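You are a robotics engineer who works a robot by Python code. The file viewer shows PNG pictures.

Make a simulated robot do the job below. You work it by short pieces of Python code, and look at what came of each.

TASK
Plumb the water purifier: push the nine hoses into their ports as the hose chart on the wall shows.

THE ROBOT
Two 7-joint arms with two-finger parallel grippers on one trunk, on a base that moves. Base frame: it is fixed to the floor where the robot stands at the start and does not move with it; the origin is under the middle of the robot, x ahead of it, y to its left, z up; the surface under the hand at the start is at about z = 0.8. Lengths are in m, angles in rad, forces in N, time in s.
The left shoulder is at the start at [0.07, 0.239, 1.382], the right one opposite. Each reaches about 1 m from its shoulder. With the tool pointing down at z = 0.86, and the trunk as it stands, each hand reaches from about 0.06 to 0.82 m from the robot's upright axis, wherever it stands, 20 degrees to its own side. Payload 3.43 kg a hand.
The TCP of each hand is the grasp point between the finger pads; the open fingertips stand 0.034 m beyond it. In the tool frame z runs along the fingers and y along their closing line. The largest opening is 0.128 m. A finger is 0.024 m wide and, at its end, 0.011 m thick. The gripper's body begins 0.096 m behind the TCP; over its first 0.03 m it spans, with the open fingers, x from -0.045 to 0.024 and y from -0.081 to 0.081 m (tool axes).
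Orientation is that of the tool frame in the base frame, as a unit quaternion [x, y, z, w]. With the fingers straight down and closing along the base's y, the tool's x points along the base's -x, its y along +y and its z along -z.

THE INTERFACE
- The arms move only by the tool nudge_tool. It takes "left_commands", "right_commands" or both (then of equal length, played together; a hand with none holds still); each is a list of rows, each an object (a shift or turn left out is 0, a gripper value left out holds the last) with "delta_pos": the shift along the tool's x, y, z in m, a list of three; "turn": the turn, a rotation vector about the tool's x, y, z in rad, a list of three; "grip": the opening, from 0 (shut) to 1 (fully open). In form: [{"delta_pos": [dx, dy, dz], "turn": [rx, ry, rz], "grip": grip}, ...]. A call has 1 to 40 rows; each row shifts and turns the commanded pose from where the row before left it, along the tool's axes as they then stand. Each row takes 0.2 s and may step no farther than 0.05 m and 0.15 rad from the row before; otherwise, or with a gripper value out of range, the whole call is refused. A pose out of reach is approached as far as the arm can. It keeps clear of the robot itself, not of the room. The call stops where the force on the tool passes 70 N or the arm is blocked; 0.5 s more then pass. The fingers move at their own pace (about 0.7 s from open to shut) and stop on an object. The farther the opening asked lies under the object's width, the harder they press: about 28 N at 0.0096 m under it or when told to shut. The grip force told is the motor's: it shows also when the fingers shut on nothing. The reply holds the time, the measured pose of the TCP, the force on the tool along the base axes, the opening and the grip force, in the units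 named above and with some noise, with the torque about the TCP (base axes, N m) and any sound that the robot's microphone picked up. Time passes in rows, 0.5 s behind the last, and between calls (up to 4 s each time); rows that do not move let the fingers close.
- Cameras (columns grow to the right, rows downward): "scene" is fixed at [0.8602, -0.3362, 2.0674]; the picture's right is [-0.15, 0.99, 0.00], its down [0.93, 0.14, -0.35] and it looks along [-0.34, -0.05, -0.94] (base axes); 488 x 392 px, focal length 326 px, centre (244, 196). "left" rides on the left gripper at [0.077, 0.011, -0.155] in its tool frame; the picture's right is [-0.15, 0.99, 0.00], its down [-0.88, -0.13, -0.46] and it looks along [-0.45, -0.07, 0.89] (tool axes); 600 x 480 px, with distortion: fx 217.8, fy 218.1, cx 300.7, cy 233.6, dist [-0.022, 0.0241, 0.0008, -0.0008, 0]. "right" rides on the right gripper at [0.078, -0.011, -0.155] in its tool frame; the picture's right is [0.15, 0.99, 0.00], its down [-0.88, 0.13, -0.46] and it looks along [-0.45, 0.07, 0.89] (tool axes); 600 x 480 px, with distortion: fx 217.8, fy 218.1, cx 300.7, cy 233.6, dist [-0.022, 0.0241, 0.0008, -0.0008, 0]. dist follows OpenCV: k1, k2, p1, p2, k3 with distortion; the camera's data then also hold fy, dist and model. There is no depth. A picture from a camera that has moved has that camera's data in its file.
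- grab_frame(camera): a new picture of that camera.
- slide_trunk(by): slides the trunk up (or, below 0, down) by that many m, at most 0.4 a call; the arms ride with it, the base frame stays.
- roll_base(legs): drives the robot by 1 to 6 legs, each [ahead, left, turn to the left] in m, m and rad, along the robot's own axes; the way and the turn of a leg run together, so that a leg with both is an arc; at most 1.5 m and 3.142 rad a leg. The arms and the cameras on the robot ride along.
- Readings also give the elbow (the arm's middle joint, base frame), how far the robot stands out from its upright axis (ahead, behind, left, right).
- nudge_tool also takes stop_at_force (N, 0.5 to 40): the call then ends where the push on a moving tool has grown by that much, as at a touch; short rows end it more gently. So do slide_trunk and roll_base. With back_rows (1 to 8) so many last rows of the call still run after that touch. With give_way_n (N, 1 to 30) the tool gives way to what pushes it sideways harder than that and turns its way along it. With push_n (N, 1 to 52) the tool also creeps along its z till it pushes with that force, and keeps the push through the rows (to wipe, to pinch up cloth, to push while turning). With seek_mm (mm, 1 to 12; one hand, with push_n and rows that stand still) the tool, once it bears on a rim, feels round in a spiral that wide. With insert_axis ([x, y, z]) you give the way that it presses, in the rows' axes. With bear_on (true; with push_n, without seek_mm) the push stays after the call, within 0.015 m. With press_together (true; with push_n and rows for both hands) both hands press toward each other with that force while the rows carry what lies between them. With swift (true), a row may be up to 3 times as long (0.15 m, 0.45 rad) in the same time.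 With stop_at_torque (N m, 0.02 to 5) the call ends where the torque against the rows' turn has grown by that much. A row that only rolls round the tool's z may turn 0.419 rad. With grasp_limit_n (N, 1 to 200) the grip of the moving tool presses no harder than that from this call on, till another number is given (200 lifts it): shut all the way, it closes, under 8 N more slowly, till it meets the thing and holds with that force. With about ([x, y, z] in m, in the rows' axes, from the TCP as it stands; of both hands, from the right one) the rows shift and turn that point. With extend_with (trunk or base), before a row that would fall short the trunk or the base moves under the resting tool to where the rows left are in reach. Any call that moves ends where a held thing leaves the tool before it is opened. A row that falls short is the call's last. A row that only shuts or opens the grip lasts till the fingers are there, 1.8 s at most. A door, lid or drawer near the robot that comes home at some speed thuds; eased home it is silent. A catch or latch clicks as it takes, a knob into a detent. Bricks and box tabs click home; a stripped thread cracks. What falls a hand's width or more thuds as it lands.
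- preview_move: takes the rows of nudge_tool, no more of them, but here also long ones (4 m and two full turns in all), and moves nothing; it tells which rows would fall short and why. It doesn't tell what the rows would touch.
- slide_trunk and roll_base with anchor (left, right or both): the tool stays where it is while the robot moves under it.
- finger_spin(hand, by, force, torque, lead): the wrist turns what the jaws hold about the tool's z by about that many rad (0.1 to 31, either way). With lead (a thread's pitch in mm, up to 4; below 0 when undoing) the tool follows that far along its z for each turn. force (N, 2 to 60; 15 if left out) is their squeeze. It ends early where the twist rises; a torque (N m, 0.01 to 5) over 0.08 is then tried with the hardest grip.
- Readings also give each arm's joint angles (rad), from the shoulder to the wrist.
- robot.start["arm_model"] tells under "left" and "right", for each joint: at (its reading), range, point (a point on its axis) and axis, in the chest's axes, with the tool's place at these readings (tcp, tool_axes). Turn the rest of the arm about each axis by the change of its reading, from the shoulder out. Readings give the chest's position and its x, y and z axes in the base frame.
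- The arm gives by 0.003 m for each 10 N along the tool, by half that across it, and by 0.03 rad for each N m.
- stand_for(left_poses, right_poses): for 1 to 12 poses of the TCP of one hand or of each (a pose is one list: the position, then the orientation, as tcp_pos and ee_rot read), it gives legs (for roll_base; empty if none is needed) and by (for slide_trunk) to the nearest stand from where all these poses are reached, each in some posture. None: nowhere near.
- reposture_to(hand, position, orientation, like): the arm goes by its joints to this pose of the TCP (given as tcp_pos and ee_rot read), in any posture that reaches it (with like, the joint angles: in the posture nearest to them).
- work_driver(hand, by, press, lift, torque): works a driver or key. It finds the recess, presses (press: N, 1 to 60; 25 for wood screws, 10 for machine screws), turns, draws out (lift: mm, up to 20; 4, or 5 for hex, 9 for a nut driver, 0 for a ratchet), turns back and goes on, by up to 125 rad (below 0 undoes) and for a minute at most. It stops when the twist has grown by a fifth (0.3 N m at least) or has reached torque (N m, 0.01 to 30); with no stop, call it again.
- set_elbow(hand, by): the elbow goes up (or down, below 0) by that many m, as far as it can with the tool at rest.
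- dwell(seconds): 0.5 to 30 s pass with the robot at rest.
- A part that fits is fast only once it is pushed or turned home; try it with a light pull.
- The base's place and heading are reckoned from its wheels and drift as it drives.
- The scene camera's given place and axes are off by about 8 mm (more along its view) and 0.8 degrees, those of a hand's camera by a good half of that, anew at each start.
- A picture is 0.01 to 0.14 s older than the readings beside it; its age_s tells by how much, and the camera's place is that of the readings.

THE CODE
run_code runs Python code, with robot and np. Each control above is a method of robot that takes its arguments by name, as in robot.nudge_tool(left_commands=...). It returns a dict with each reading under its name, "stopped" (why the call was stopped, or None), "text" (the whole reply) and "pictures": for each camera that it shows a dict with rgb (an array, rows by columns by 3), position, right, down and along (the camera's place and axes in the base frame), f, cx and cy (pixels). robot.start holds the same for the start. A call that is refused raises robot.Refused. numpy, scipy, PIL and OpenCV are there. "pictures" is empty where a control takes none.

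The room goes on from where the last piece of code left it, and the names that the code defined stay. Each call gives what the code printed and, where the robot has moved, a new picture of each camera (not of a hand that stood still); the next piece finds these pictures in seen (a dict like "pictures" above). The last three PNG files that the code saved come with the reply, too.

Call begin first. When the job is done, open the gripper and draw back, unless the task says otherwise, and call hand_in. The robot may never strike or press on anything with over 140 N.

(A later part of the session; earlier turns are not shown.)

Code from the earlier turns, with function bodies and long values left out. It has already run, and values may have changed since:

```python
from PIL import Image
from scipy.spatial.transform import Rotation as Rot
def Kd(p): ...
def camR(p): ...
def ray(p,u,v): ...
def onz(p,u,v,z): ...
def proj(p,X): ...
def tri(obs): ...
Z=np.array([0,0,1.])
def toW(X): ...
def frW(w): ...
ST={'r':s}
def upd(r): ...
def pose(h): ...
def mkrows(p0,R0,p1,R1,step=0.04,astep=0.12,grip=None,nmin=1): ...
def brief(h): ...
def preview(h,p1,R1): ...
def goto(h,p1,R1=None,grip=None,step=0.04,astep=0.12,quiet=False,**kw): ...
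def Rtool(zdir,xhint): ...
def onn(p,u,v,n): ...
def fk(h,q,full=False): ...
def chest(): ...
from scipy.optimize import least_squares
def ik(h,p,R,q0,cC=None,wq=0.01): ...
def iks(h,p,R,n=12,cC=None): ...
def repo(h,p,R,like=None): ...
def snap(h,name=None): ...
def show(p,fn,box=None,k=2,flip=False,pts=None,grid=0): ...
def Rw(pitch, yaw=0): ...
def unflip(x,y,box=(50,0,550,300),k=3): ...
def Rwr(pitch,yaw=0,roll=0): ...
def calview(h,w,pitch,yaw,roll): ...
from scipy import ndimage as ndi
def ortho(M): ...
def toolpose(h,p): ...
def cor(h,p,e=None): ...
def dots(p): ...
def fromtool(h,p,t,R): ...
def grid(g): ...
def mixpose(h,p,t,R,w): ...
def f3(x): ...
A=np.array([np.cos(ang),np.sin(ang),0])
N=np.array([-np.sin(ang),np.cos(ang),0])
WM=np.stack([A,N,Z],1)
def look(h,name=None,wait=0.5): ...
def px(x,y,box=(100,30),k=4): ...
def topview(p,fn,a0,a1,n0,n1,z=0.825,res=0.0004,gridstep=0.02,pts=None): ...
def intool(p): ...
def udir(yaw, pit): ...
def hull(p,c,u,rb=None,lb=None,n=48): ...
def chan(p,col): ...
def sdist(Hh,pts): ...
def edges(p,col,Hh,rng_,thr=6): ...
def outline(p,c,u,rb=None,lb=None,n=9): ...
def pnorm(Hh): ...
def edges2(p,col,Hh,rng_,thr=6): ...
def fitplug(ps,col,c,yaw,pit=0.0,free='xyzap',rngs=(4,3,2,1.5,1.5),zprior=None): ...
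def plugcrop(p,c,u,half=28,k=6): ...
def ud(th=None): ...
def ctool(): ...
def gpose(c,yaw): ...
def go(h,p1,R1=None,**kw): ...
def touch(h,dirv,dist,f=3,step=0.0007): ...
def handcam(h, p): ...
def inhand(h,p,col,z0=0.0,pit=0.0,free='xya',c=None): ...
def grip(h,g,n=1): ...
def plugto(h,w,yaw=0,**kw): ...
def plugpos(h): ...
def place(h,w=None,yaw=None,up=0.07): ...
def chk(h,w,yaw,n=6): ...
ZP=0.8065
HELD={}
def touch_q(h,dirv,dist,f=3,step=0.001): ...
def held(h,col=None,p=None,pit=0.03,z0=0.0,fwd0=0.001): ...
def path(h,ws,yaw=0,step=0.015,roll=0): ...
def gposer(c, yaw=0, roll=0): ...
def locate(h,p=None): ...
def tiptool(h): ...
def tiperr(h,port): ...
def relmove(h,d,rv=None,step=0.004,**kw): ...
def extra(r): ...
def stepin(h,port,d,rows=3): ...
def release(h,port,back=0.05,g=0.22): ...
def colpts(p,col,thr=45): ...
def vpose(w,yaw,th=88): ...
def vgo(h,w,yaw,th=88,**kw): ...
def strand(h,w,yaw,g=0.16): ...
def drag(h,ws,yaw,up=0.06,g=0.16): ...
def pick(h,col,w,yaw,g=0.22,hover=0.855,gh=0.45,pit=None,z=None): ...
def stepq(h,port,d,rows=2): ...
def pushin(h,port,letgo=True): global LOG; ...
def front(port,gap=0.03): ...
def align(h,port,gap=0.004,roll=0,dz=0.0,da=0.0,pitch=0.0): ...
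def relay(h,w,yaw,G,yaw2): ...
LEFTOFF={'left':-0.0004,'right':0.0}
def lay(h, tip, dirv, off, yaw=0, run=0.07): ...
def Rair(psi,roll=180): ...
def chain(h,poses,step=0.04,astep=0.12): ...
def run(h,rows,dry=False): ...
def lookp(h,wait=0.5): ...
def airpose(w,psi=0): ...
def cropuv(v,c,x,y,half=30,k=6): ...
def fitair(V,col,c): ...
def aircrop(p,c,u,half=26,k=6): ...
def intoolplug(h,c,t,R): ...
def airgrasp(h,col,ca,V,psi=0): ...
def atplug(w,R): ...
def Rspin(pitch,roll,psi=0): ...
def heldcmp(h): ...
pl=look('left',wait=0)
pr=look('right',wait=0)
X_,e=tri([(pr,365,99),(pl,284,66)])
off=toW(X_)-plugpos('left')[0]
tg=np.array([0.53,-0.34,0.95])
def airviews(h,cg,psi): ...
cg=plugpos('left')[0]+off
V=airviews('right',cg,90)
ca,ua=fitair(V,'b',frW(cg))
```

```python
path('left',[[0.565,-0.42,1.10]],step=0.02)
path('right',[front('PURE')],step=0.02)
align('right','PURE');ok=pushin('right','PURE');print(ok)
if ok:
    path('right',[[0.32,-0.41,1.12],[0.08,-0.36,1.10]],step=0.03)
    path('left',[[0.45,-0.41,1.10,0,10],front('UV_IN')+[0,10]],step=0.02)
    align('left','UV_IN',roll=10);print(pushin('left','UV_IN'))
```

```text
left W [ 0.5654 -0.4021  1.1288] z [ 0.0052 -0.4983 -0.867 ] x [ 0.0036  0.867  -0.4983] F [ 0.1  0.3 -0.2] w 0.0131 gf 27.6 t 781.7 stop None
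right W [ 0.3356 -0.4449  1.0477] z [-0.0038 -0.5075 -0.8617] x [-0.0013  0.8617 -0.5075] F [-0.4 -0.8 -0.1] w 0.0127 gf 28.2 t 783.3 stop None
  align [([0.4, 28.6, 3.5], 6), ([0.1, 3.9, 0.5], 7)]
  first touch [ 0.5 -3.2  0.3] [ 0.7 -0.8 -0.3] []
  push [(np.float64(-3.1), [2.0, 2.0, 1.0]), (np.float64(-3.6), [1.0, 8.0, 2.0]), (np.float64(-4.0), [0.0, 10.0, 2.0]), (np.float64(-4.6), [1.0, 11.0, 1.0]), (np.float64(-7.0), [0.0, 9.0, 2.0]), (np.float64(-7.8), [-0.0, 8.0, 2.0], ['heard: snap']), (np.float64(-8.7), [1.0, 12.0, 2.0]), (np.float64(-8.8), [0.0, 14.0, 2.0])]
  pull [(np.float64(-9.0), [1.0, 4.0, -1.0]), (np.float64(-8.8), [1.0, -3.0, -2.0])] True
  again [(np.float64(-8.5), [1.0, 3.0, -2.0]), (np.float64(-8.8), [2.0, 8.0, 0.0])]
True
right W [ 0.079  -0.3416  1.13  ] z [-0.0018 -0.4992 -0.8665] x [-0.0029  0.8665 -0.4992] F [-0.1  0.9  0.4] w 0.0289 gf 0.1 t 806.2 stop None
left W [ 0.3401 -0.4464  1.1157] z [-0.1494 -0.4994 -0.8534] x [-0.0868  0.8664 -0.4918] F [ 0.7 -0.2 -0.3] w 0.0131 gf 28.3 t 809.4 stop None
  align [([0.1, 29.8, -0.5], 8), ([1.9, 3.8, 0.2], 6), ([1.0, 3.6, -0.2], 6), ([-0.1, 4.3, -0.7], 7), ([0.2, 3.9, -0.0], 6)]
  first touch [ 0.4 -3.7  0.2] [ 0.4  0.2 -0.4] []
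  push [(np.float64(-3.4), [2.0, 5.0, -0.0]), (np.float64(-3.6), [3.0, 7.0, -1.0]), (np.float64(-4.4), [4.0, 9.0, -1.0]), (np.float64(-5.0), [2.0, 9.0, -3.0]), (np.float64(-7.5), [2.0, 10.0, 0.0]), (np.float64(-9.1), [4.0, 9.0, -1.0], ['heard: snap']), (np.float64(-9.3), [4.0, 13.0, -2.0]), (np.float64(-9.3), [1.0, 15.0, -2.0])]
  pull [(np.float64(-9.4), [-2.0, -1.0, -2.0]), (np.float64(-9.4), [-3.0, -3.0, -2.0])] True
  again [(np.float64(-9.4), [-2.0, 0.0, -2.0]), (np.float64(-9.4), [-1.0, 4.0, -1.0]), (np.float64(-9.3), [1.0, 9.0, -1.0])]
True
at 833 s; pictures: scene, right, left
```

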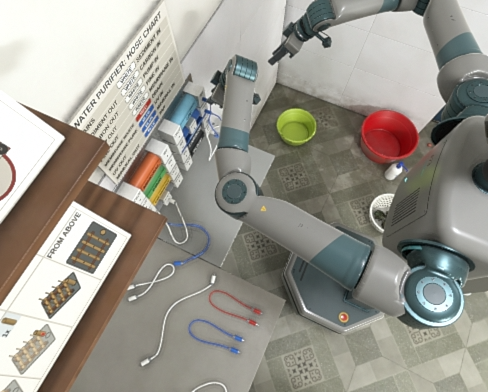

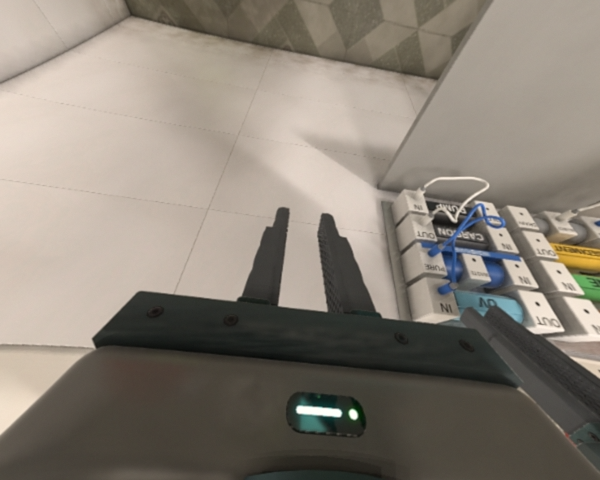

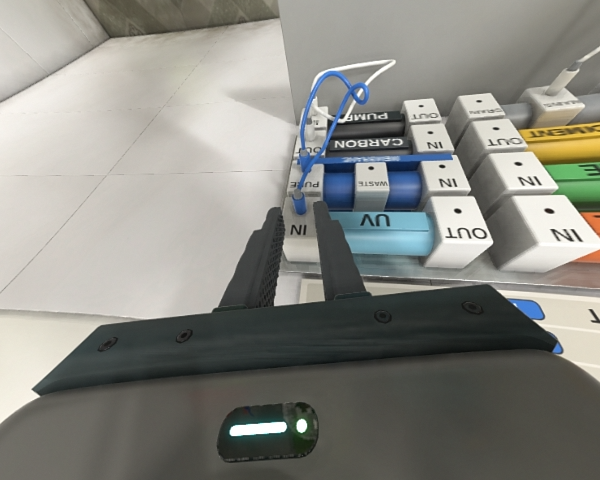

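```python
path('left',[[0.36,-0.40,1.17,0,0],[0.60,-0.30,1.08,0,0],[0.88,-0.15,0.98,-60,0]],step=0.04)
rows=chain('left',[gposer(frW([0.90,-0.10,0.94]),-120),gposer(frW([0.915,-0.05,0.91]),-179)],0.04,0.12);t=run('left',rows,True);print(t)
if 'every row' in t:
    run('left',rows);grip('left',0.9);print(ST['r']['left_joint angles'],toW(ST['r']['left_elbow']))
    p=look('left','R1');topview(p,'a.png',0.82,1.12,-0.16,0.04,z=0.806,res=0.0005)
```

```text
left W [ 0.8927 -0.1406  1.0109] z [-0.4311 -0.2484 -0.8675] x [ 0.7471  0.4409 -0.4975] F [-0.4 -0.5 -0.5] w 0.0278 gf 0.1 t 839.5 stop None
every row is in reach
left W [ 0.9156 -0.0685  0.9376] z [-0.0054  0.4984 -0.8669] x [ 0.0084 -0.8669 -0.4984] F [-0.1 -0.8 -0.5] w 0.1147 gf 0.1 t 844.7 stop None
[1.23, 1.122, -1.801, 1.897, 1.625, -1.48, -2.377] [1.1254 0.0359 1.3036]
at 845 s; pictures: scene, left, a.png
```

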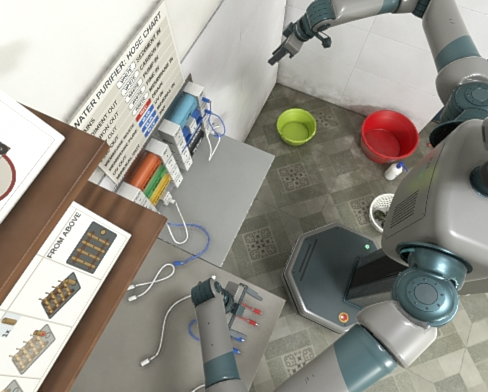

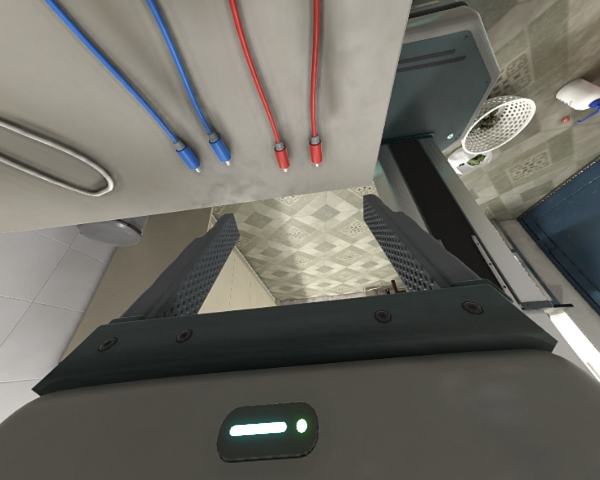

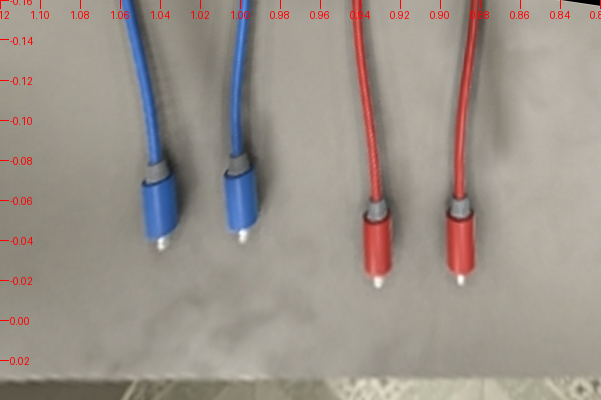

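```python
if pick('left','r',np.array([0.890,-0.041]),-179):
    HELD['left']['left']=LEFTOFF['left']
    path('left',[[0.90,-0.07,0.90,-170],[0.905,-0.12,1.05,-125],[0.90,-0.16,1.24,-70]],step=0.014)
    path('left',[[0.80,-0.22,1.28,-20],[0.66,-0.30,1.29,0],[0.54,-0.395,1.29,0]],step=0.014)
    run('right',chain('right',[gposer(frW([0.25,-0.33,1.0]),0),airpose([0.38,-0.33,0.95],90)],0.04,0.12));upd(robot.dwell(seconds=1.5))
```

```text
seen [ 0.8907 -0.0417  0.8065] -178.3 0.17 51
seen [ 0.891  -0.0423  0.8065] -178.9 0.23 49
touch z 0.8062 left -0.3 fwd -0.3 yaw -0.3 0.19 46 True
left W [ 0.8917 -0.0585  0.8505] z [-0.0087  0.4984 -0.8669] x [ 0.0207 -0.8666 -0.4985] F [ 0.4  0.  -0.2] w 0.0125 gf 28.5 t 854.6 stop None
held left -0.7 fwd 0.9 0.17 33
left W [ 0.9169 -0.1555  1.2694] z [-0.475  -0.1735 -0.8627] x [ 0.81    0.2969 -0.5057] F [0.8 0.  0.8] w 0.0125 gf 27.5 t 863.0 stop None
left W [ 0.5388 -0.3773  1.318 ] z [ 0.0024 -0.5013 -0.8653] x [ 0.0045  0.8653 -0.5013] F [-0.6 -0.1  0.6] w 0.0125 gf 27.8 t 870.5 stop None
at 877 s; pictures: scene, right, left, pick.png
```

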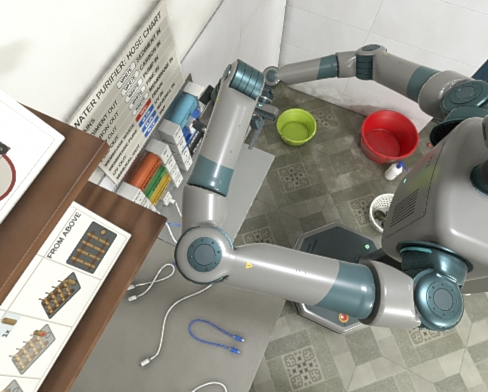

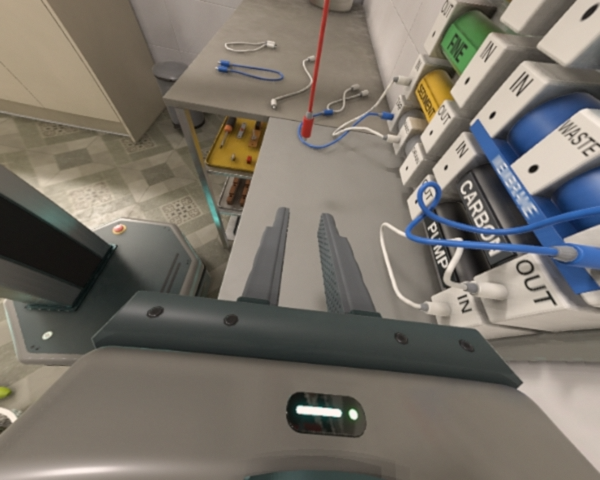

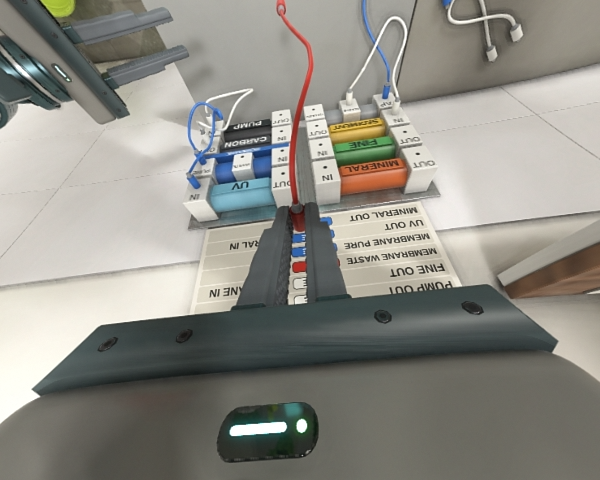

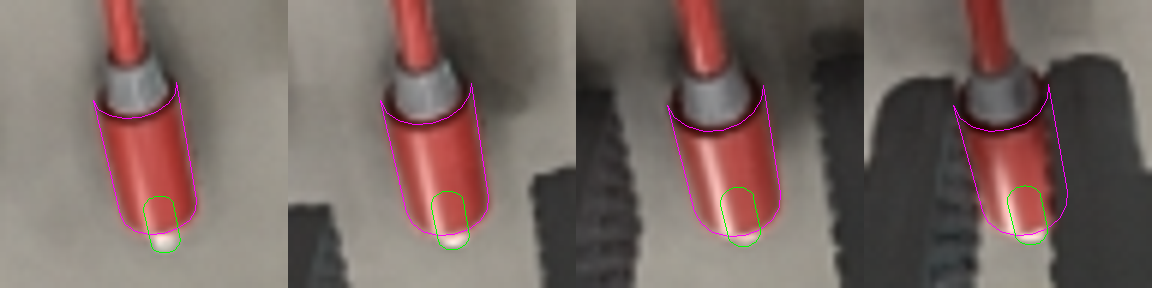

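```python
def airviews(h,cg,psi):
    f=toW(udir(np.radians(psi),0));side=np.array([0,1,0.]);V=[]
    for d in (-f*0.06+side*0.12,-f*0.08+[0,0,-0.04],-f*0.05):
        go(h,*airpose(cg+d,psi),quiet=True,grip=0.45,step=0.03);V.append(lookp(h))
    print([v['nd'] for v in V]);Image.fromarray(np.hstack([plugcrop(v,frW(cg),-Z,30,6) for v in V])).save('a.png');return V
def takehanging(col,uvr,uvl,tg=(0.53,-0.315,0.95)):
    global V,cg,ca,ua
    pl=look('left',wait=0);pr=look('right',wait=0)
    X_,e=tri([(pr,*uvr),(pl,*uvl)]);print(toW(X_),e);off=toW(X_)-plugpos('left')[0]
    if max(e)>0.004: return False
    path('left',[np.array(tg)-off],step=0.008);upd(robot.dwell(seconds=2))
    cg=plugpos('left')[0]+off;V=airviews('right',cg,90);ca,ua=fitair(V,col,frW(cg))
    Image.fromarray(np.hstack([aircrop(v,ca,ua) for v in V])).save('a.png')
    if np.linalg.norm(toW(ca)-cg)>0.008 or ua@-Z<np.cos(np.radians(3.5)): print('check the fit');return False
    return airgrasp('right',col,ca,V,90)
def sidebyside(wr=(0.39,-0.36,1.02),wl=(0.62,-0.38,1.13)):
    run('right',chain('right',[airpose([0.45,-0.31,1.0],90)],0.02));path('left',[list(wl)],step=0.02)
    run('right',chain('right',[airpose([0.40,-0.30,1.02],90),gposer(frW(wr),0)],0.02,0.1));brief('right')
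    Image.fromarray(np.hstack([heldcmp('left'),heldcmp('right')])).save('b.png')
if takehanging('r',(307,127),(280.5,7)): sidebyside(wl=(0.62,-0.36,1.11))
```

```text
[ 0.5428 -0.3234  0.9472] [0.001, 0.001]
left W [ 0.5255 -0.3687  1.3219] z [ 0.0047 -0.4997 -0.8662] x [ 0.0006  0.8662 -0.4997] F [0.1 0.1 0. ] w 0.0125 gf 27.8 t 878.8 stop None
[4, 4, 6]
air [ 0.5296 -0.3187  0.9513] tilt a,n [ 1.1 -0.2] -0.2 0.12 164
{'fwd': -1.0, 'up': 1.1, 'left': -0.0} 6
{'fwd': -0.1, 'up': 1.7, 'left': 0.6} 6
air [ 0.5296 -0.3186  0.9514] tilt a,n [ 1.6 -0.4] -0.23 0.21 213
right W [ 0.5032 -0.3184  0.9696] z [ 0.8656  0.0016 -0.5008] x [ 0.5008 -0.0034  0.8655] F [-0.2 -0.5  0.6] w 0.0124 gf 27.8 t 891.7 stop None
{'fwd': -0.2, 'up': 1.7}
left W [ 0.6194 -0.344   1.1399] z [-0.0095 -0.4976 -0.8673] x [ 0.0026  0.8674 -0.4977] F [-0.1 -0.1  0. ] w 0.0125 gf 27.6 t 897.1 stop None
right W [ 0.3888 -0.3435  1.048 ] z [-0.0076 -0.4964 -0.8681] x [ 0.0002  0.8681 -0.4964] F [ 0.3 -0.4  0.4] w 0.0124 gf 27.9 t 903.1 stop None
at 903 s; pictures: scene, right, left, a.png, pick.png, b.png
```

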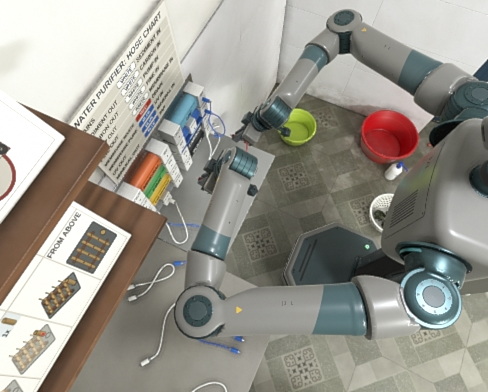

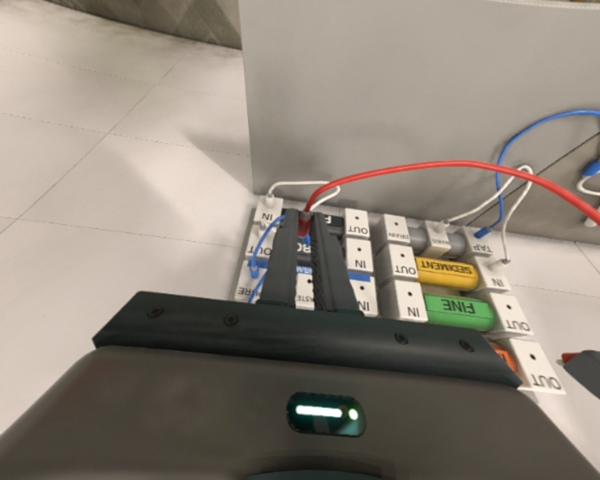

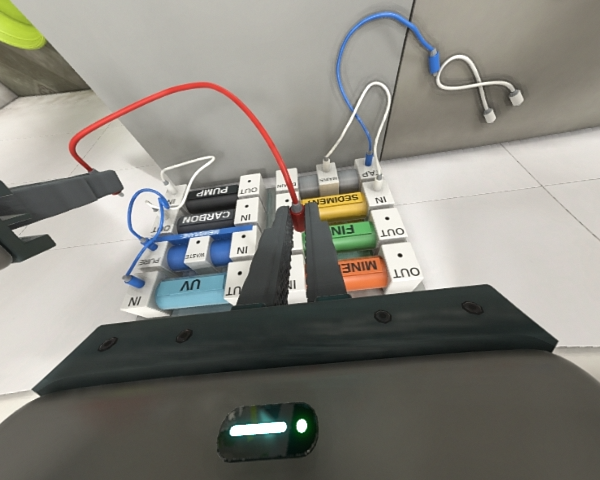

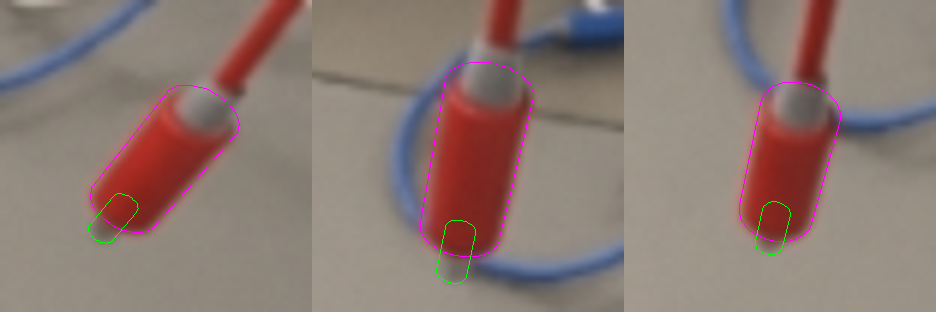

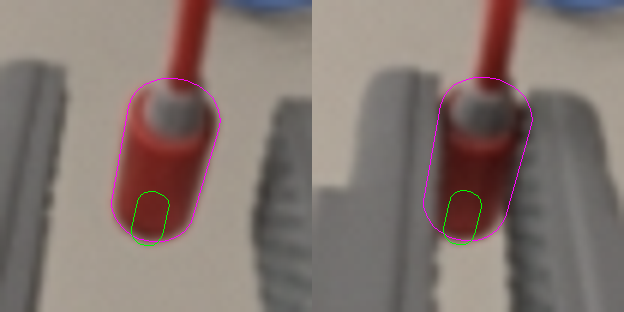

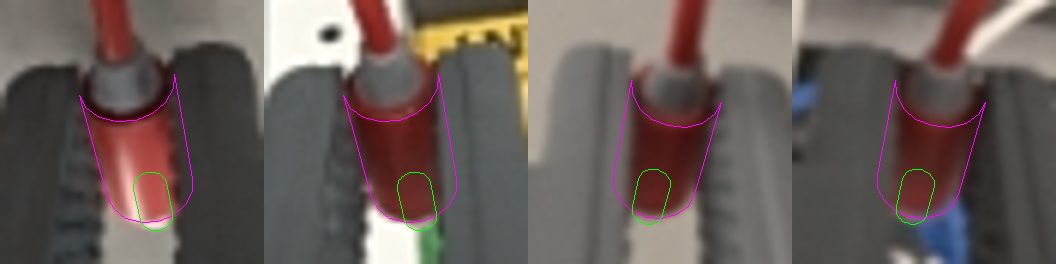

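```python
path('left',[[0.61,-0.40,0.95],front('DRAIN')],step=0.02)
align('left','DRAIN');ok=pushin('left','DRAIN');print(ok)
if ok:
    path('left',[[0.60,-0.42,1.02],[0.72,-0.33,1.06]],step=0.03)
    path('right',[[0.425,-0.39,1.02],front('WASTE')],step=0.02)
    align('right','WASTE');print(pushin('right','WASTE'))
    path('right',[[0.42,-0.40,1.12],[0.28,-0.30,1.12]],step=0.03)
    plugto('left',[0.60,-0.38,1.06],-10,grip=1.0,quiet=True);p=look('left');show(p,'a.png',(120,20,480,300),3,True)
```

```text
left W [ 0.5855 -0.4461  0.9068] z [ 0.0032 -0.5051 -0.863 ] x [-0.0011  0.863  -0.5051] F [-0.  -0.3  0.2] w 0.0125 gf 27.8 t 906.3 stop None
  align [([1.4, 29.6, 1.2], 1), ([-0.9, 3.8, -0.6], 1), ([-0.7, 3.9, -0.7], 1), ([0.4, 4.4, 0.2], 1)]
  first touch [ 0.4 -3.1  0.5] [ 0.8 -1.   0.2] []
  push [(np.float64(-3.2), [1.0, 4.0, 2.0]), (np.float64(-3.4), [0.0, 6.0, 1.0]), (np.float64(-4.5), [1.0, 9.0, 2.0]), (np.float64(-5.2), [1.0, 10.0, 2.0]), (np.float64(-5.5), [1.0, 11.0, 2.0]), (np.float64(-8.9), [1.0, 9.0, 1.0], ['heard: snap']), (np.float64(-9.1), [1.0, 9.0, 1.0]), (np.float64(-9.0), [2.0, 13.0, 0.0]), (np.float64(-8.7), [2.0, 15.0, 1.0])]
  pull [(np.float64(-9.0), [1.0, -2.0, -3.0]), (np.float64(-9.6), [-0.0, -5.0, -3.0])] True
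  again [(np.float64(-9.6), [1.0, -3.0, -2.0]), (np.float64(-9.0), [1.0, 3.0, -1.0]), (np.float64(-9.4), [2.0, 8.0, 2.0])]
True
left W [ 0.7192 -0.3147  1.0915] z [ 0.0013 -0.4974 -0.8675] x [ 0.0009  0.8675 -0.4974] F [-0.5 -0.1 -0.2] w 0.0282 gf 0.1 t 932.6 stop None
right W [ 0.4193 -0.4451  1.0469] z [-0.0022 -0.4995 -0.8663] x [-0.0013  0.8663 -0.4995] F [-0.9 -0.1 -0.4] w 0.0124 gf 27.9 t 934.5 stop None
  align [([-0.0, 29.8, 2.4], 6), ([-0.3, 4.6, 0.4], 5)]
  first touch [ 0.5 -1.7  0.2] [-0.2  2.   0.5] []
  push [(np.float64(-1.5), [0.0, 4.0, 2.0]), (np.float64(-2.5), [-2.0, 6.0, 3.0]), (np.float64(-2.8), [-1.0, 8.0, 1.0]), (np.float64(-3.7), [-1.0, 10.0, 1.0]), (np.float64(-4.1), [-3.0, 11.0, 1.0]), (np.float64(-7.3), [-0.0, 8.0, 0.0], ['heard: snap']), (np.float64(-8.3), [-1.0, 9.0, 1.0]), (np.float64(-8.5), [-2.0, 11.0, 1.0]), (np.float64(-8.6), [-1.0, 16.0, 2.0])]
  pull [(np.float64(-8.5), [-0.0, -1.0, -0.0]), (np.float64(-8.5), [0.0, -6.0, -0.0])] True
  again [(np.float64(-8.5), [0.0, -2.0, 1.0]), (np.float64(-8.4), [0.0, 3.0, 1.0]), (np.float64(-8.4), [-1.0, 7.0, 1.0])]
True
right W [ 0.2788 -0.2844  1.1467] z [ 0.0013 -0.5    -0.866 ] x [ 0.0025  0.866  -0.5   ] F [-0.2  0.3 -0.7] w 0.0287 gf 0.1 t 958.5 stop None
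at 961 s; pictures: scene, right, left, a.png
```

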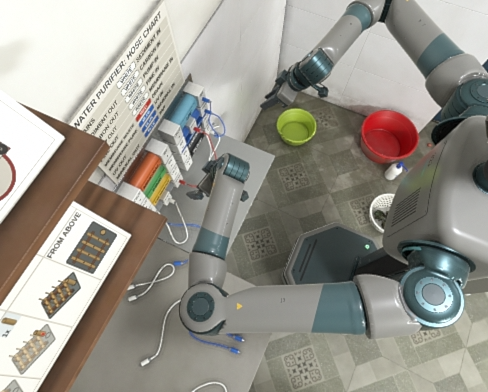

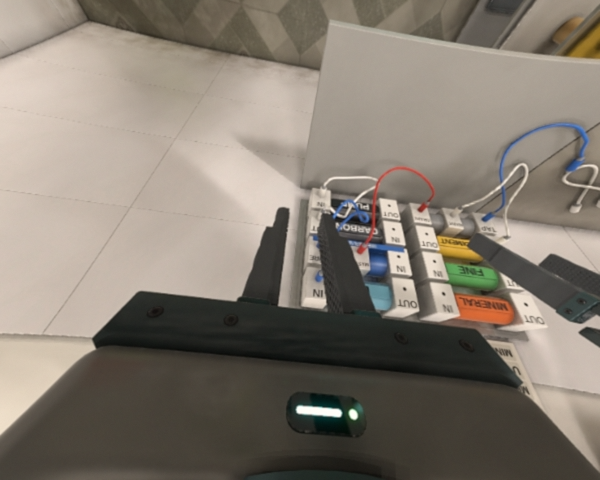

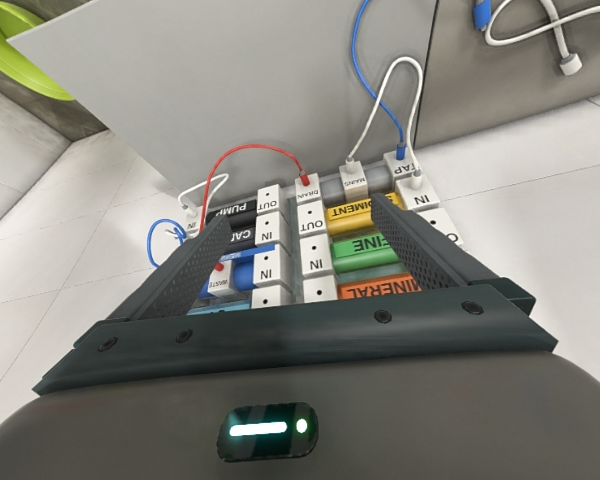

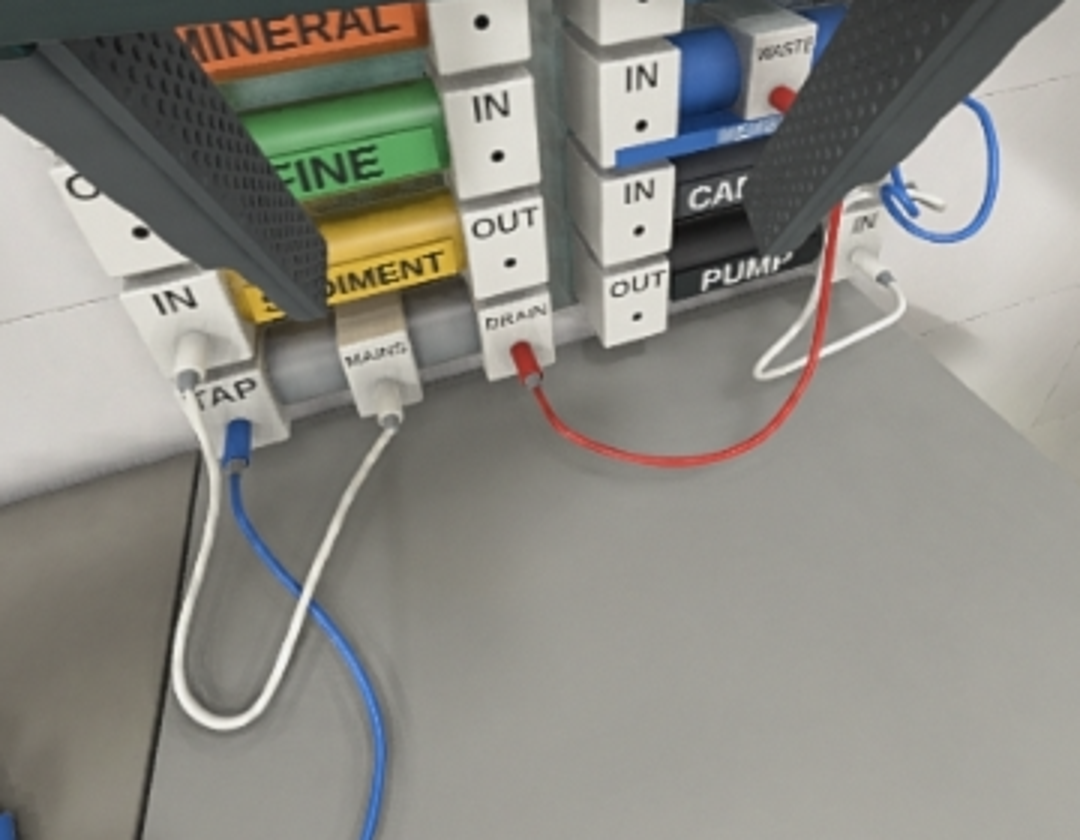

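```python
def present(a=0.54):
    path('left',[[0.80,-0.22,1.28,-10],[0.66,-0.30,1.29,0],[a,-0.37,1.29,0]],step=0.014)
    run('right',chain('right',[gposer(frW([0.27,-0.29,1.03]),0),airpose([0.39,-0.30,0.96],90)],0.04,0.12));upd(robot.dwell(seconds=1.5))
path('left',[[0.80,-0.28,1.0,-30],[0.87,-0.24,0.92,-70]],step=0.04)
if pick('left','w',np.array([0.853,-0.237]),-73):
    HELD['left']['left']=LEFTOFF['left']
    path('left',[[0.88,-0.23,0.92,-60],[0.96,-0.22,1.10,-40],[0.98,-0.22,1.24,-30]],step=0.014)
    present()
```

```text
left W [ 0.8862 -0.2365  0.9485] z [-0.478  -0.1648 -0.8627] x [ 0.8113  0.2935 -0.5056] F [-0.4 -0.1  0.5] w 0.1275 gf 0.1 t 964.5 stop None
seen [ 0.5567 -0.2902  0.8065] -79.7 0.0 2
poor fit
at 966 s; pictures: scene, left, pick.png
```

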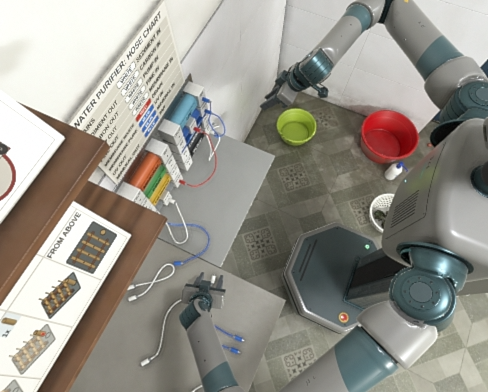

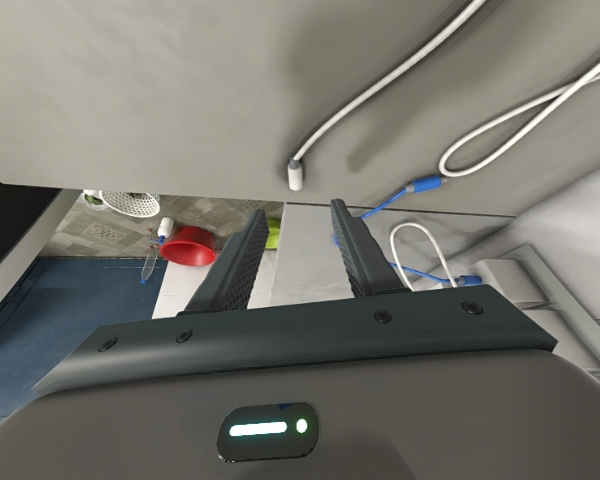

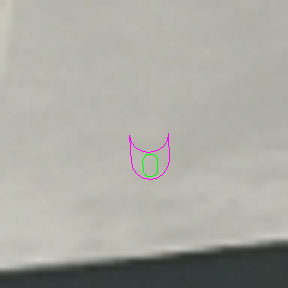

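```python
p=look('left',wait=0);w=toW(onz(p,295,176,ZP));print(w)
if pick('left','w',w[:2],-75):
    HELD['left']['left']=LEFTOFF['left']
    path('left',[[0.88,-0.23,0.92,-60],[0.96,-0.22,1.10,-40],[0.98,-0.22,1.24,-30]],step=0.014)
    present()
```

```text
[ 0.8589 -0.2352  0.8065]
seen [ 0.858  -0.2358  0.8065] -78.7 0.13 51
seen [ 0.8597 -0.2346  0.8065] -79.1 0.18 50
touch z 0.8064 left 0.5 fwd 1.9 yaw 0.7 0.06 47 True
left W [ 0.8776 -0.2303  0.85  ] z [-0.489  -0.0918 -0.8674] x [ 0.8514  0.1661 -0.4975] F [-0.2  0.9 -0.4] w 0.0122 gf 28.0 t 974.4 stop None
held left -0.7 fwd 2.7 0.22 37
left W [ 0.9885 -0.205   1.2692] z [-0.2526 -0.4353 -0.8641] x [ 0.4311  0.7489 -0.5033] F [-0.4  0.1 -1.1] w 0.0122 gf 27.8 t 982.4 stop None
left W [ 0.5377 -0.3508  1.3203] z [ 0.004  -0.5023 -0.8647] x [ 0.0049  0.8647 -0.5022] F [-0.2 -0.2 -0.2] w 0.0122 gf 28.3 t 990.8 stop None
at 998 s; pictures: scene, right, left, pick.png
```

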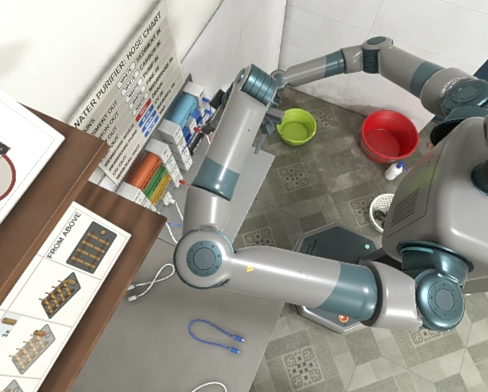

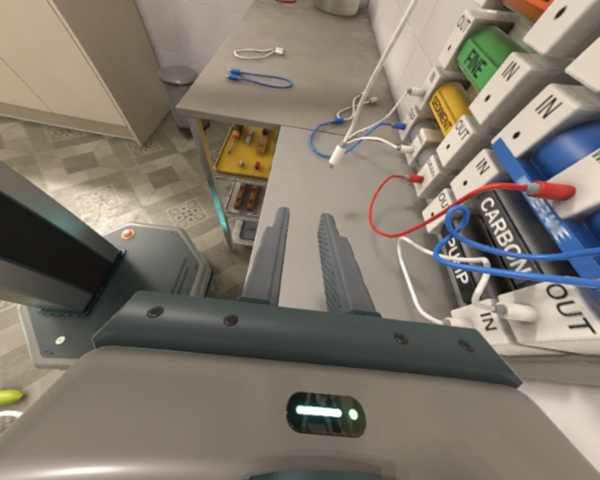

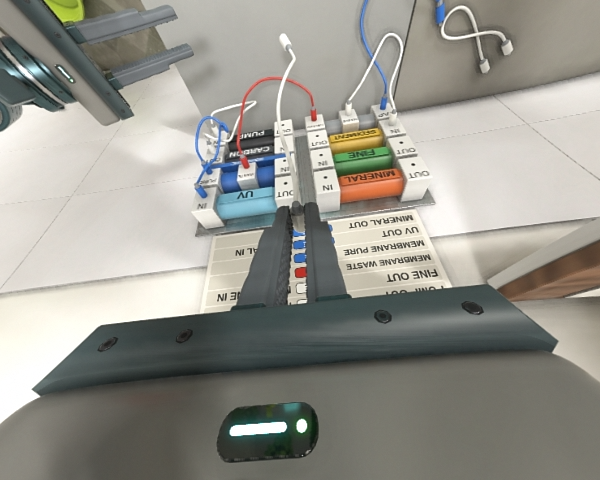

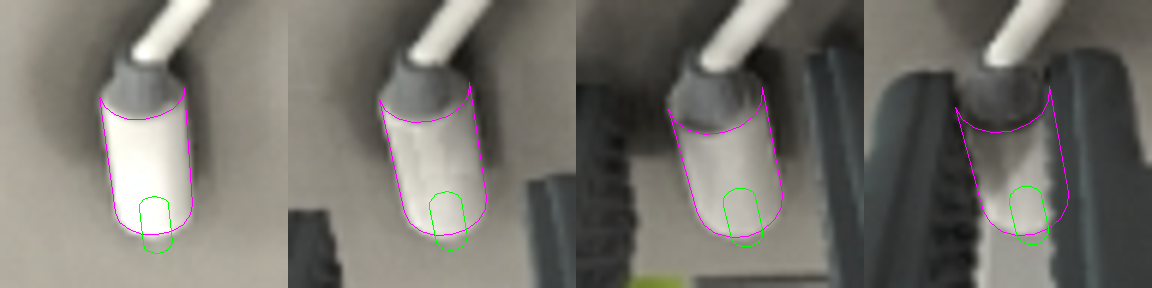

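```python
def fitair(V,col,c,u0=None,rngs=(3,2,1.5,1.2),quiet=False):
    t0=[0,0] if u0 is None else [u0@A/(-u0[2]),u0@N/(-u0[2])]
    x=np.r_[c,t0,0.0];U=lambda x:(-Z+A*x[3]+N*x[4])/np.linalg.norm(-Z+A*x[3]+N*x[4])
    for rg in rngs:
        E=[edges(p,col,hull(p,x[:3],U(x)),rg,thr=5) for p in V]
        E=[e[np.linalg.norm(e-proj(p,x[:3]-U(x)*0.019)[0],axis=1)>5.5] for p,e in zip(V,E)]
        o=least_squares(lambda y:np.concatenate([sdist(hull(p,y[:3],U(y)),e)-y[5] for p,e in zip(V,E)]+[[y[5],(y[3]-t0[0])*3,(y[4]-t0[1])*3]]),x,loss='soft_l1',f_scale=0.3,x_scale=np.array([.001,.001,.001,.05,.05,.3]),max_nfev=20);x=o.x
    print('air',toW(x[:3]),'tilt a,n',np.degrees(np.arctan(x[3:5])).round(1),round(x[5],2),round(float(np.median(np.abs(o.fun))),2),len(o.fun));return x[:3],U(x)
def airpose(w,psi=0,u=None):
    R=Rair(psi)
    if u is not None:
        ax=np.cross(-Z,u);s_=np.linalg.norm(ax)
        if s_>1e-6: R=Rot.from_rotvec(ax/s_*np.arcsin(s_)).as_matrix()@R
    return frW(w)-R@ctool(),R
pl=look('left',wait=0);pr=look('right',wait=0)
X_,e=tri([(pr,337.5,154),(pl,285,41)]);print(toW(X_),e);off=toW(X_)-plugpos('left')[0]
path('left',[np.array([0.53,-0.30,0.96])-off],step=0.008);upd(robot.dwell(seconds=2))
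cg=plugpos('left')[0]+off;V=airviews('right',cg,90)
```

```text
[ 0.5434 -0.342   0.9309] [0.002, 0.002]
left W [ 0.5251 -0.3075  1.3499] z [-0.0072 -0.4987 -0.8667] x [ 0.0003  0.8668 -0.4987] F [ 0.2  1.4 -0.6] w 0.0122 gf 27.8 t 999.6 stop None
[4, 3, 5]
at 1007 s; pictures: scene, right, left, a.png
```

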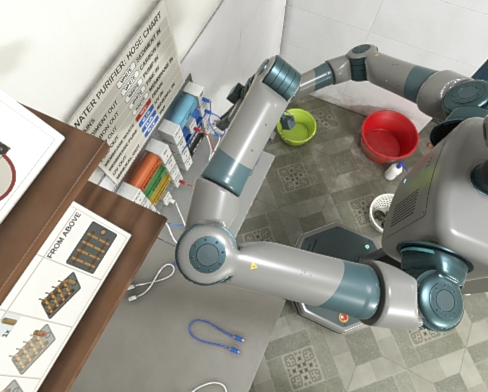

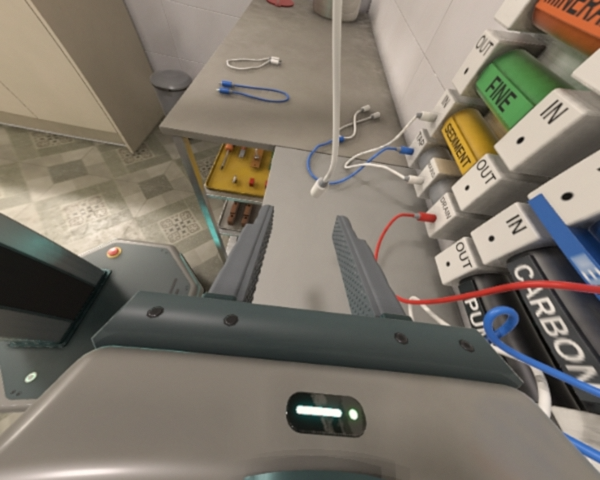

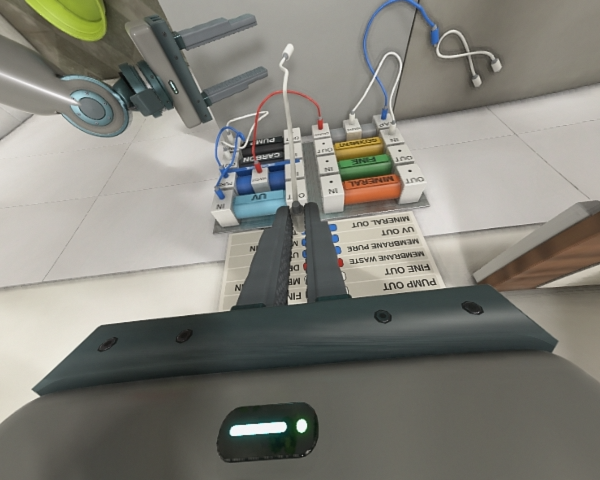

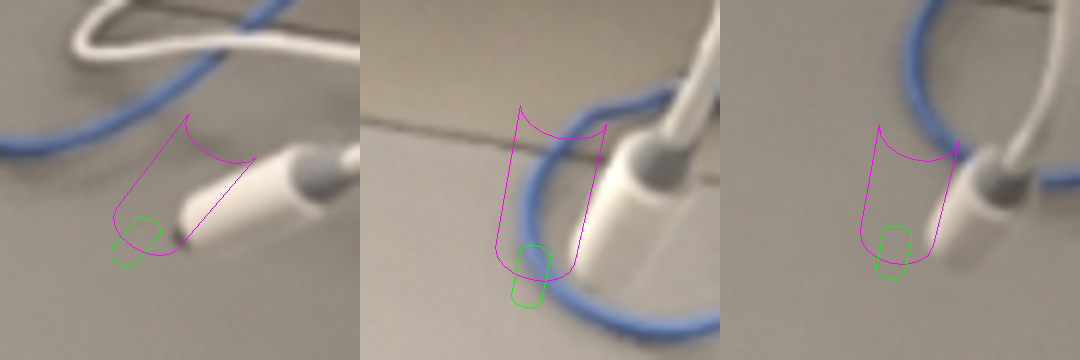

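```python
ims=[plugcrop(V[2],frW(cg),-Z,30,6)]
for i in range(2): ims.append(plugcrop(lookp('right',2.0),frW(cg),-Z,30,6))
Xn,e1=tri([(v,*cropuv(v,cg,*xy)) for v,xy in zip(V,[(343,163),(312,143),(293,165)])]);Xt,e2=tri([(v,*cropuv(v,cg,*xy)) for v,xy in zip(V[:2],[(178,240),(230,288)])])
print(toW(Xn),e1,toW(Xt),e2,np.linalg.norm(Xt-Xn));u0=(Xt-Xn)/np.linalg.norm(Xt-Xn)
ca,ua=fitair(V,'w',(Xn+Xt)/2,u0)
Image.fromarray(np.vstack([np.hstack(ims),np.hstack([aircrop(v,ca,ua,30) for v in V])])).save('a.png')
```

```text
[ 0.5206 -0.3147  0.9787] [0.0011, 0.001, 0.0007] [ 0.5358 -0.3104  0.9396] [0.0006, 0.0006] 0.04211892055774508
air [ 0.5276 -0.3133  0.9612] tilt a,n [21.2  7.3] 0.21 0.21 82
at 1011 s; pictures: scene, a.png
```

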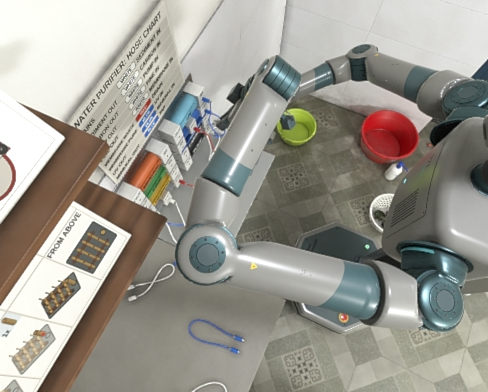

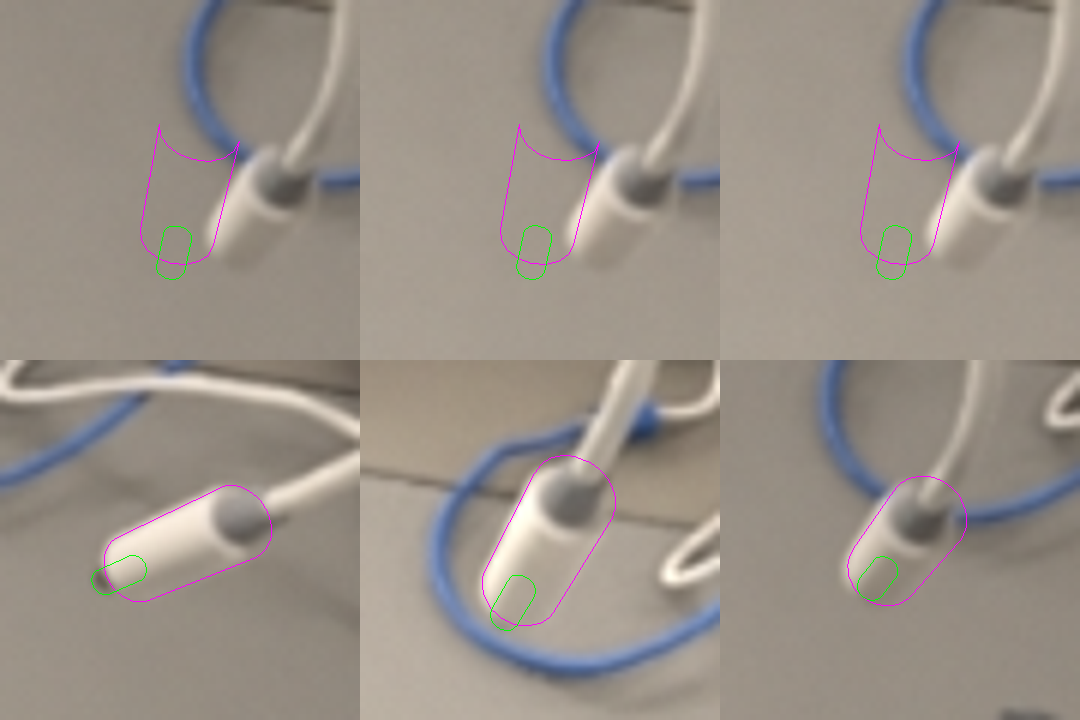

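```python
def airgrasp(h,col,ca,V,psi=0,u=None):
    u=-Z if u is None else u
    w=toW(ca);R0=airpose(w,psi,u)[1];f=toW(R0@ud()[1]);tg=w+f*0.0025-toW(u)*0.0012
    go(h,*airpose(tg-f*0.035,psi,u),grip=0.25,quiet=True,step=0.015,astep=0.08);V=V+[lookp(h)];ca,u=fitair(V,col,ca,u,rngs=(2,1.5,1.2))
    w=toW(ca);tg=w+f*0.0025-toW(u)*0.0012
    go(h,*airpose(tg,psi,u),quiet=True,step=0.008)
    for it in range(3):
        p=lookp(h);m=intoolplug(h,ca,*p['tool']);print({k:round(v*1e3,1) for k,v in m.items()},p['nd'])
        if abs(m['left'])<0.0015 and -0.0003<m['fwd']<0.002 and 0.0005<m['up']<0.0035 or it==2: break
        t,R=p['tool'];relmove(h,0.7*toW(airpose(tg,psi,u)[0]-t))
    c2,u2=fitair(V+[p],col,ca,u,rngs=(2,1.5,1.2));m=intoolplug(h,c2,*p['tool']);i1=aircrop(p,c2,u2)
    ut=p['tool'][1].T@u2;pit=np.arcsin(-ut@ud()[1]);m['up']+=pit*0.022;print('lean in hand',round(np.degrees(pit),1))
    upd(robot.nudge_tool(**{h+'_commands':[{'grip':0.0}]*3}));brief(h);p2=lookp(h);i2=aircrop(p2,c2,u2)
    m.update(col=col,left=LEFTOFF[h],img=p2);print({k:round(m[k]*1e3,1) for k in('fwd','up')})
    Image.fromarray(np.hstack([i1,i2])).save('pick.png')
    if 0.011<ST['r'][h+'_width']<0.015: HELD[h]=m;return True
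pl=lookp('left');ca,ua=fitair(V+[pl],'w',ca,ua,rngs=(2,1.5,1.2))
print(preview('right',*airpose(toW(ca),80,ua)))
if airgrasp('right','w',ca,V+[pl],80,ua): sidebyside(wr=(0.42,-0.33,1.0),wl=(0.63,-0.34,1.11))
```

```text
air [ 0.5275 -0.313   0.9612] tilt a,n [21.3  7.6] 0.07 0.25 110
every row is in reach
air [ 0.5275 -0.3128  0.9608] tilt a,n [21.1  6.7] 0.07 0.24 151
{'fwd': -0.1, 'up': 1.7, 'left': 0.7} 8
air [ 0.5276 -0.3127  0.9606] tilt a,n [21.5  6.7] 0.05 0.22 172
lean in hand -0.3
right W [ 0.4971 -0.3086  0.9692] z [ 0.9794 -0.1075 -0.1711] x [ 0.1484 -0.1925  0.97  ] F [ 0.6  0.4 -0.1] w 0.0126 gf 28.2 t 1017.0 stop None
{'fwd': 0.1, 'up': np.float64(1.6)}
left W [ 0.6315 -0.3248  1.1408] z [ 0.0001 -0.5043 -0.8635] x [-0.0065  0.8635 -0.5043] F [-0.2  0.2 -0.7] w 0.0122 gf 28.5 t 1022.5 stop None
right W [ 0.4203 -0.3121  1.0299] z [-0.0014 -0.4992 -0.8665] x [ 0.0064  0.8665 -0.4992] F [-0.4  0.3 -1.3] w 0.0126 gf 28.0 t 1028.4 stop None
at 1028 s; pictures: scene, right, left, pick.png, b.png
```

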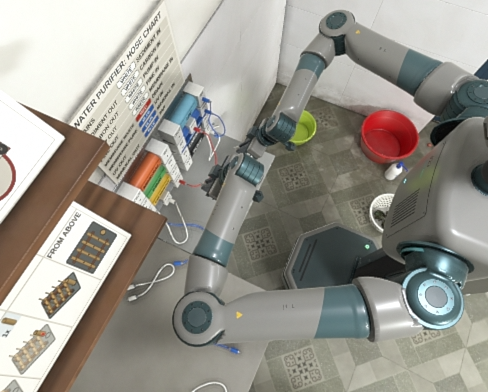

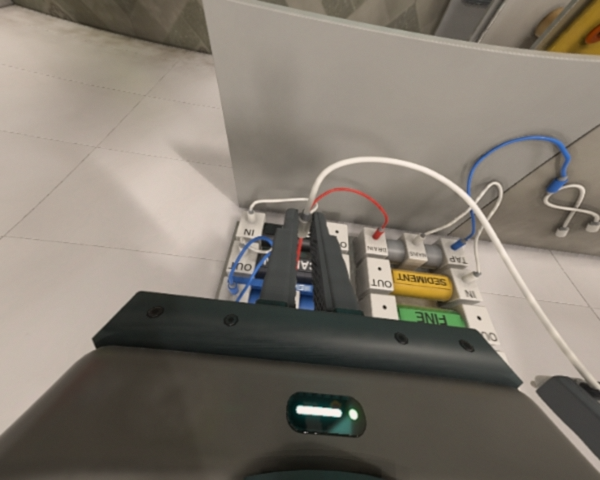

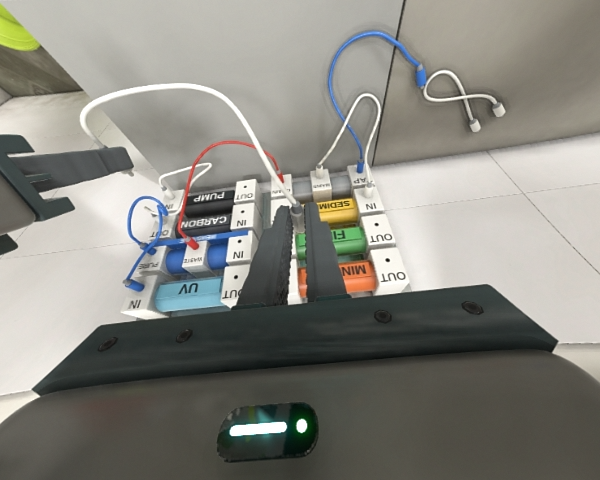

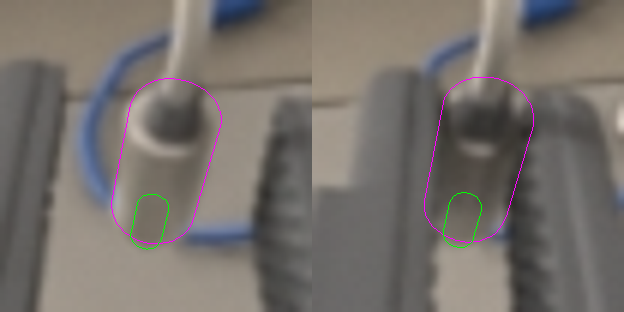

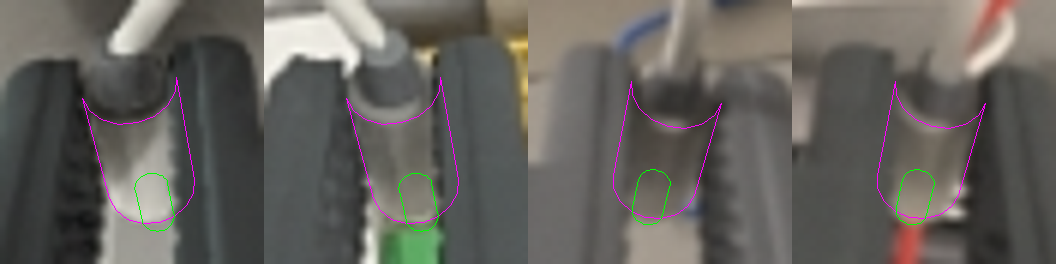

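```python
def carve(ps,col,a0,a1,n0,n1,z0,z1,thr=50,res=0.003):
    G=np.stack(np.meshgrid(np.arange(a0,a1,res),np.arange(n0,n1,res),np.arange(z0,z1,res),indexing='ij'),-1).reshape(-1,3);Xw=G@WM.T;ok=np.ones(len(G),bool)
    for p in ps:
        idx=np.nonzero(ok)[0];uv=proj(p,Xw[idx]);v=ndi.map_coordinates(chan(p,col),[uv[:,1],uv[:,0]],order=1);ok[idx[v<thr]]=False
    return G[ok]
ps=[look('left'),look('right',wait=0)]
G=carve(ps,'r',0.41,0.6,-0.5,-0.35,0.8,1.04)
for z in np.arange(0.80,1.04,0.02):
    g=G[(G[:,2]>=z)&(G[:,2]<z+0.02)]
    if len(g): print(round(z,2),g.min(0).round(3),g.max(0).round(3),len(g))
g=G[np.abs(G[:,0]-0.504)<0.02];print(g.min(0),g.max(0))
```

```text
0.8 [ 0.509 -0.473  0.8  ] [ 0.539 -0.449  0.818] 112
0.82 [ 0.491 -0.461  0.821] [ 0.563 -0.431  0.839] 190
0.84 [ 0.47  -0.461  0.842] [ 0.575 -0.413  0.857] 336
0.86 [ 0.446 -0.5    0.86 ] [ 0.59  -0.401  0.878] 560
0.88 [ 0.44  -0.5    0.881] [ 0.59  -0.389  0.899] 245
0.9 [ 0.515 -0.398  0.902] [ 0.542 -0.377  0.917] 64
0.92 [ 0.518 -0.38   0.92 ] [ 0.533 -0.365  0.938] 40
0.94 [ 0.425 -0.449  0.941] [ 0.527 -0.353  0.959] 51
0.96 [ 0.425 -0.452  0.962] [ 0.521 -0.35   0.977] 45
0.98 [ 0.425 -0.452  0.98 ] [ 0.509 -0.35   0.995] 28
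[ 0.485 -0.467  0.8  ] [ 0.521 -0.35   0.992]
at 1029 s; pictures: scene
```

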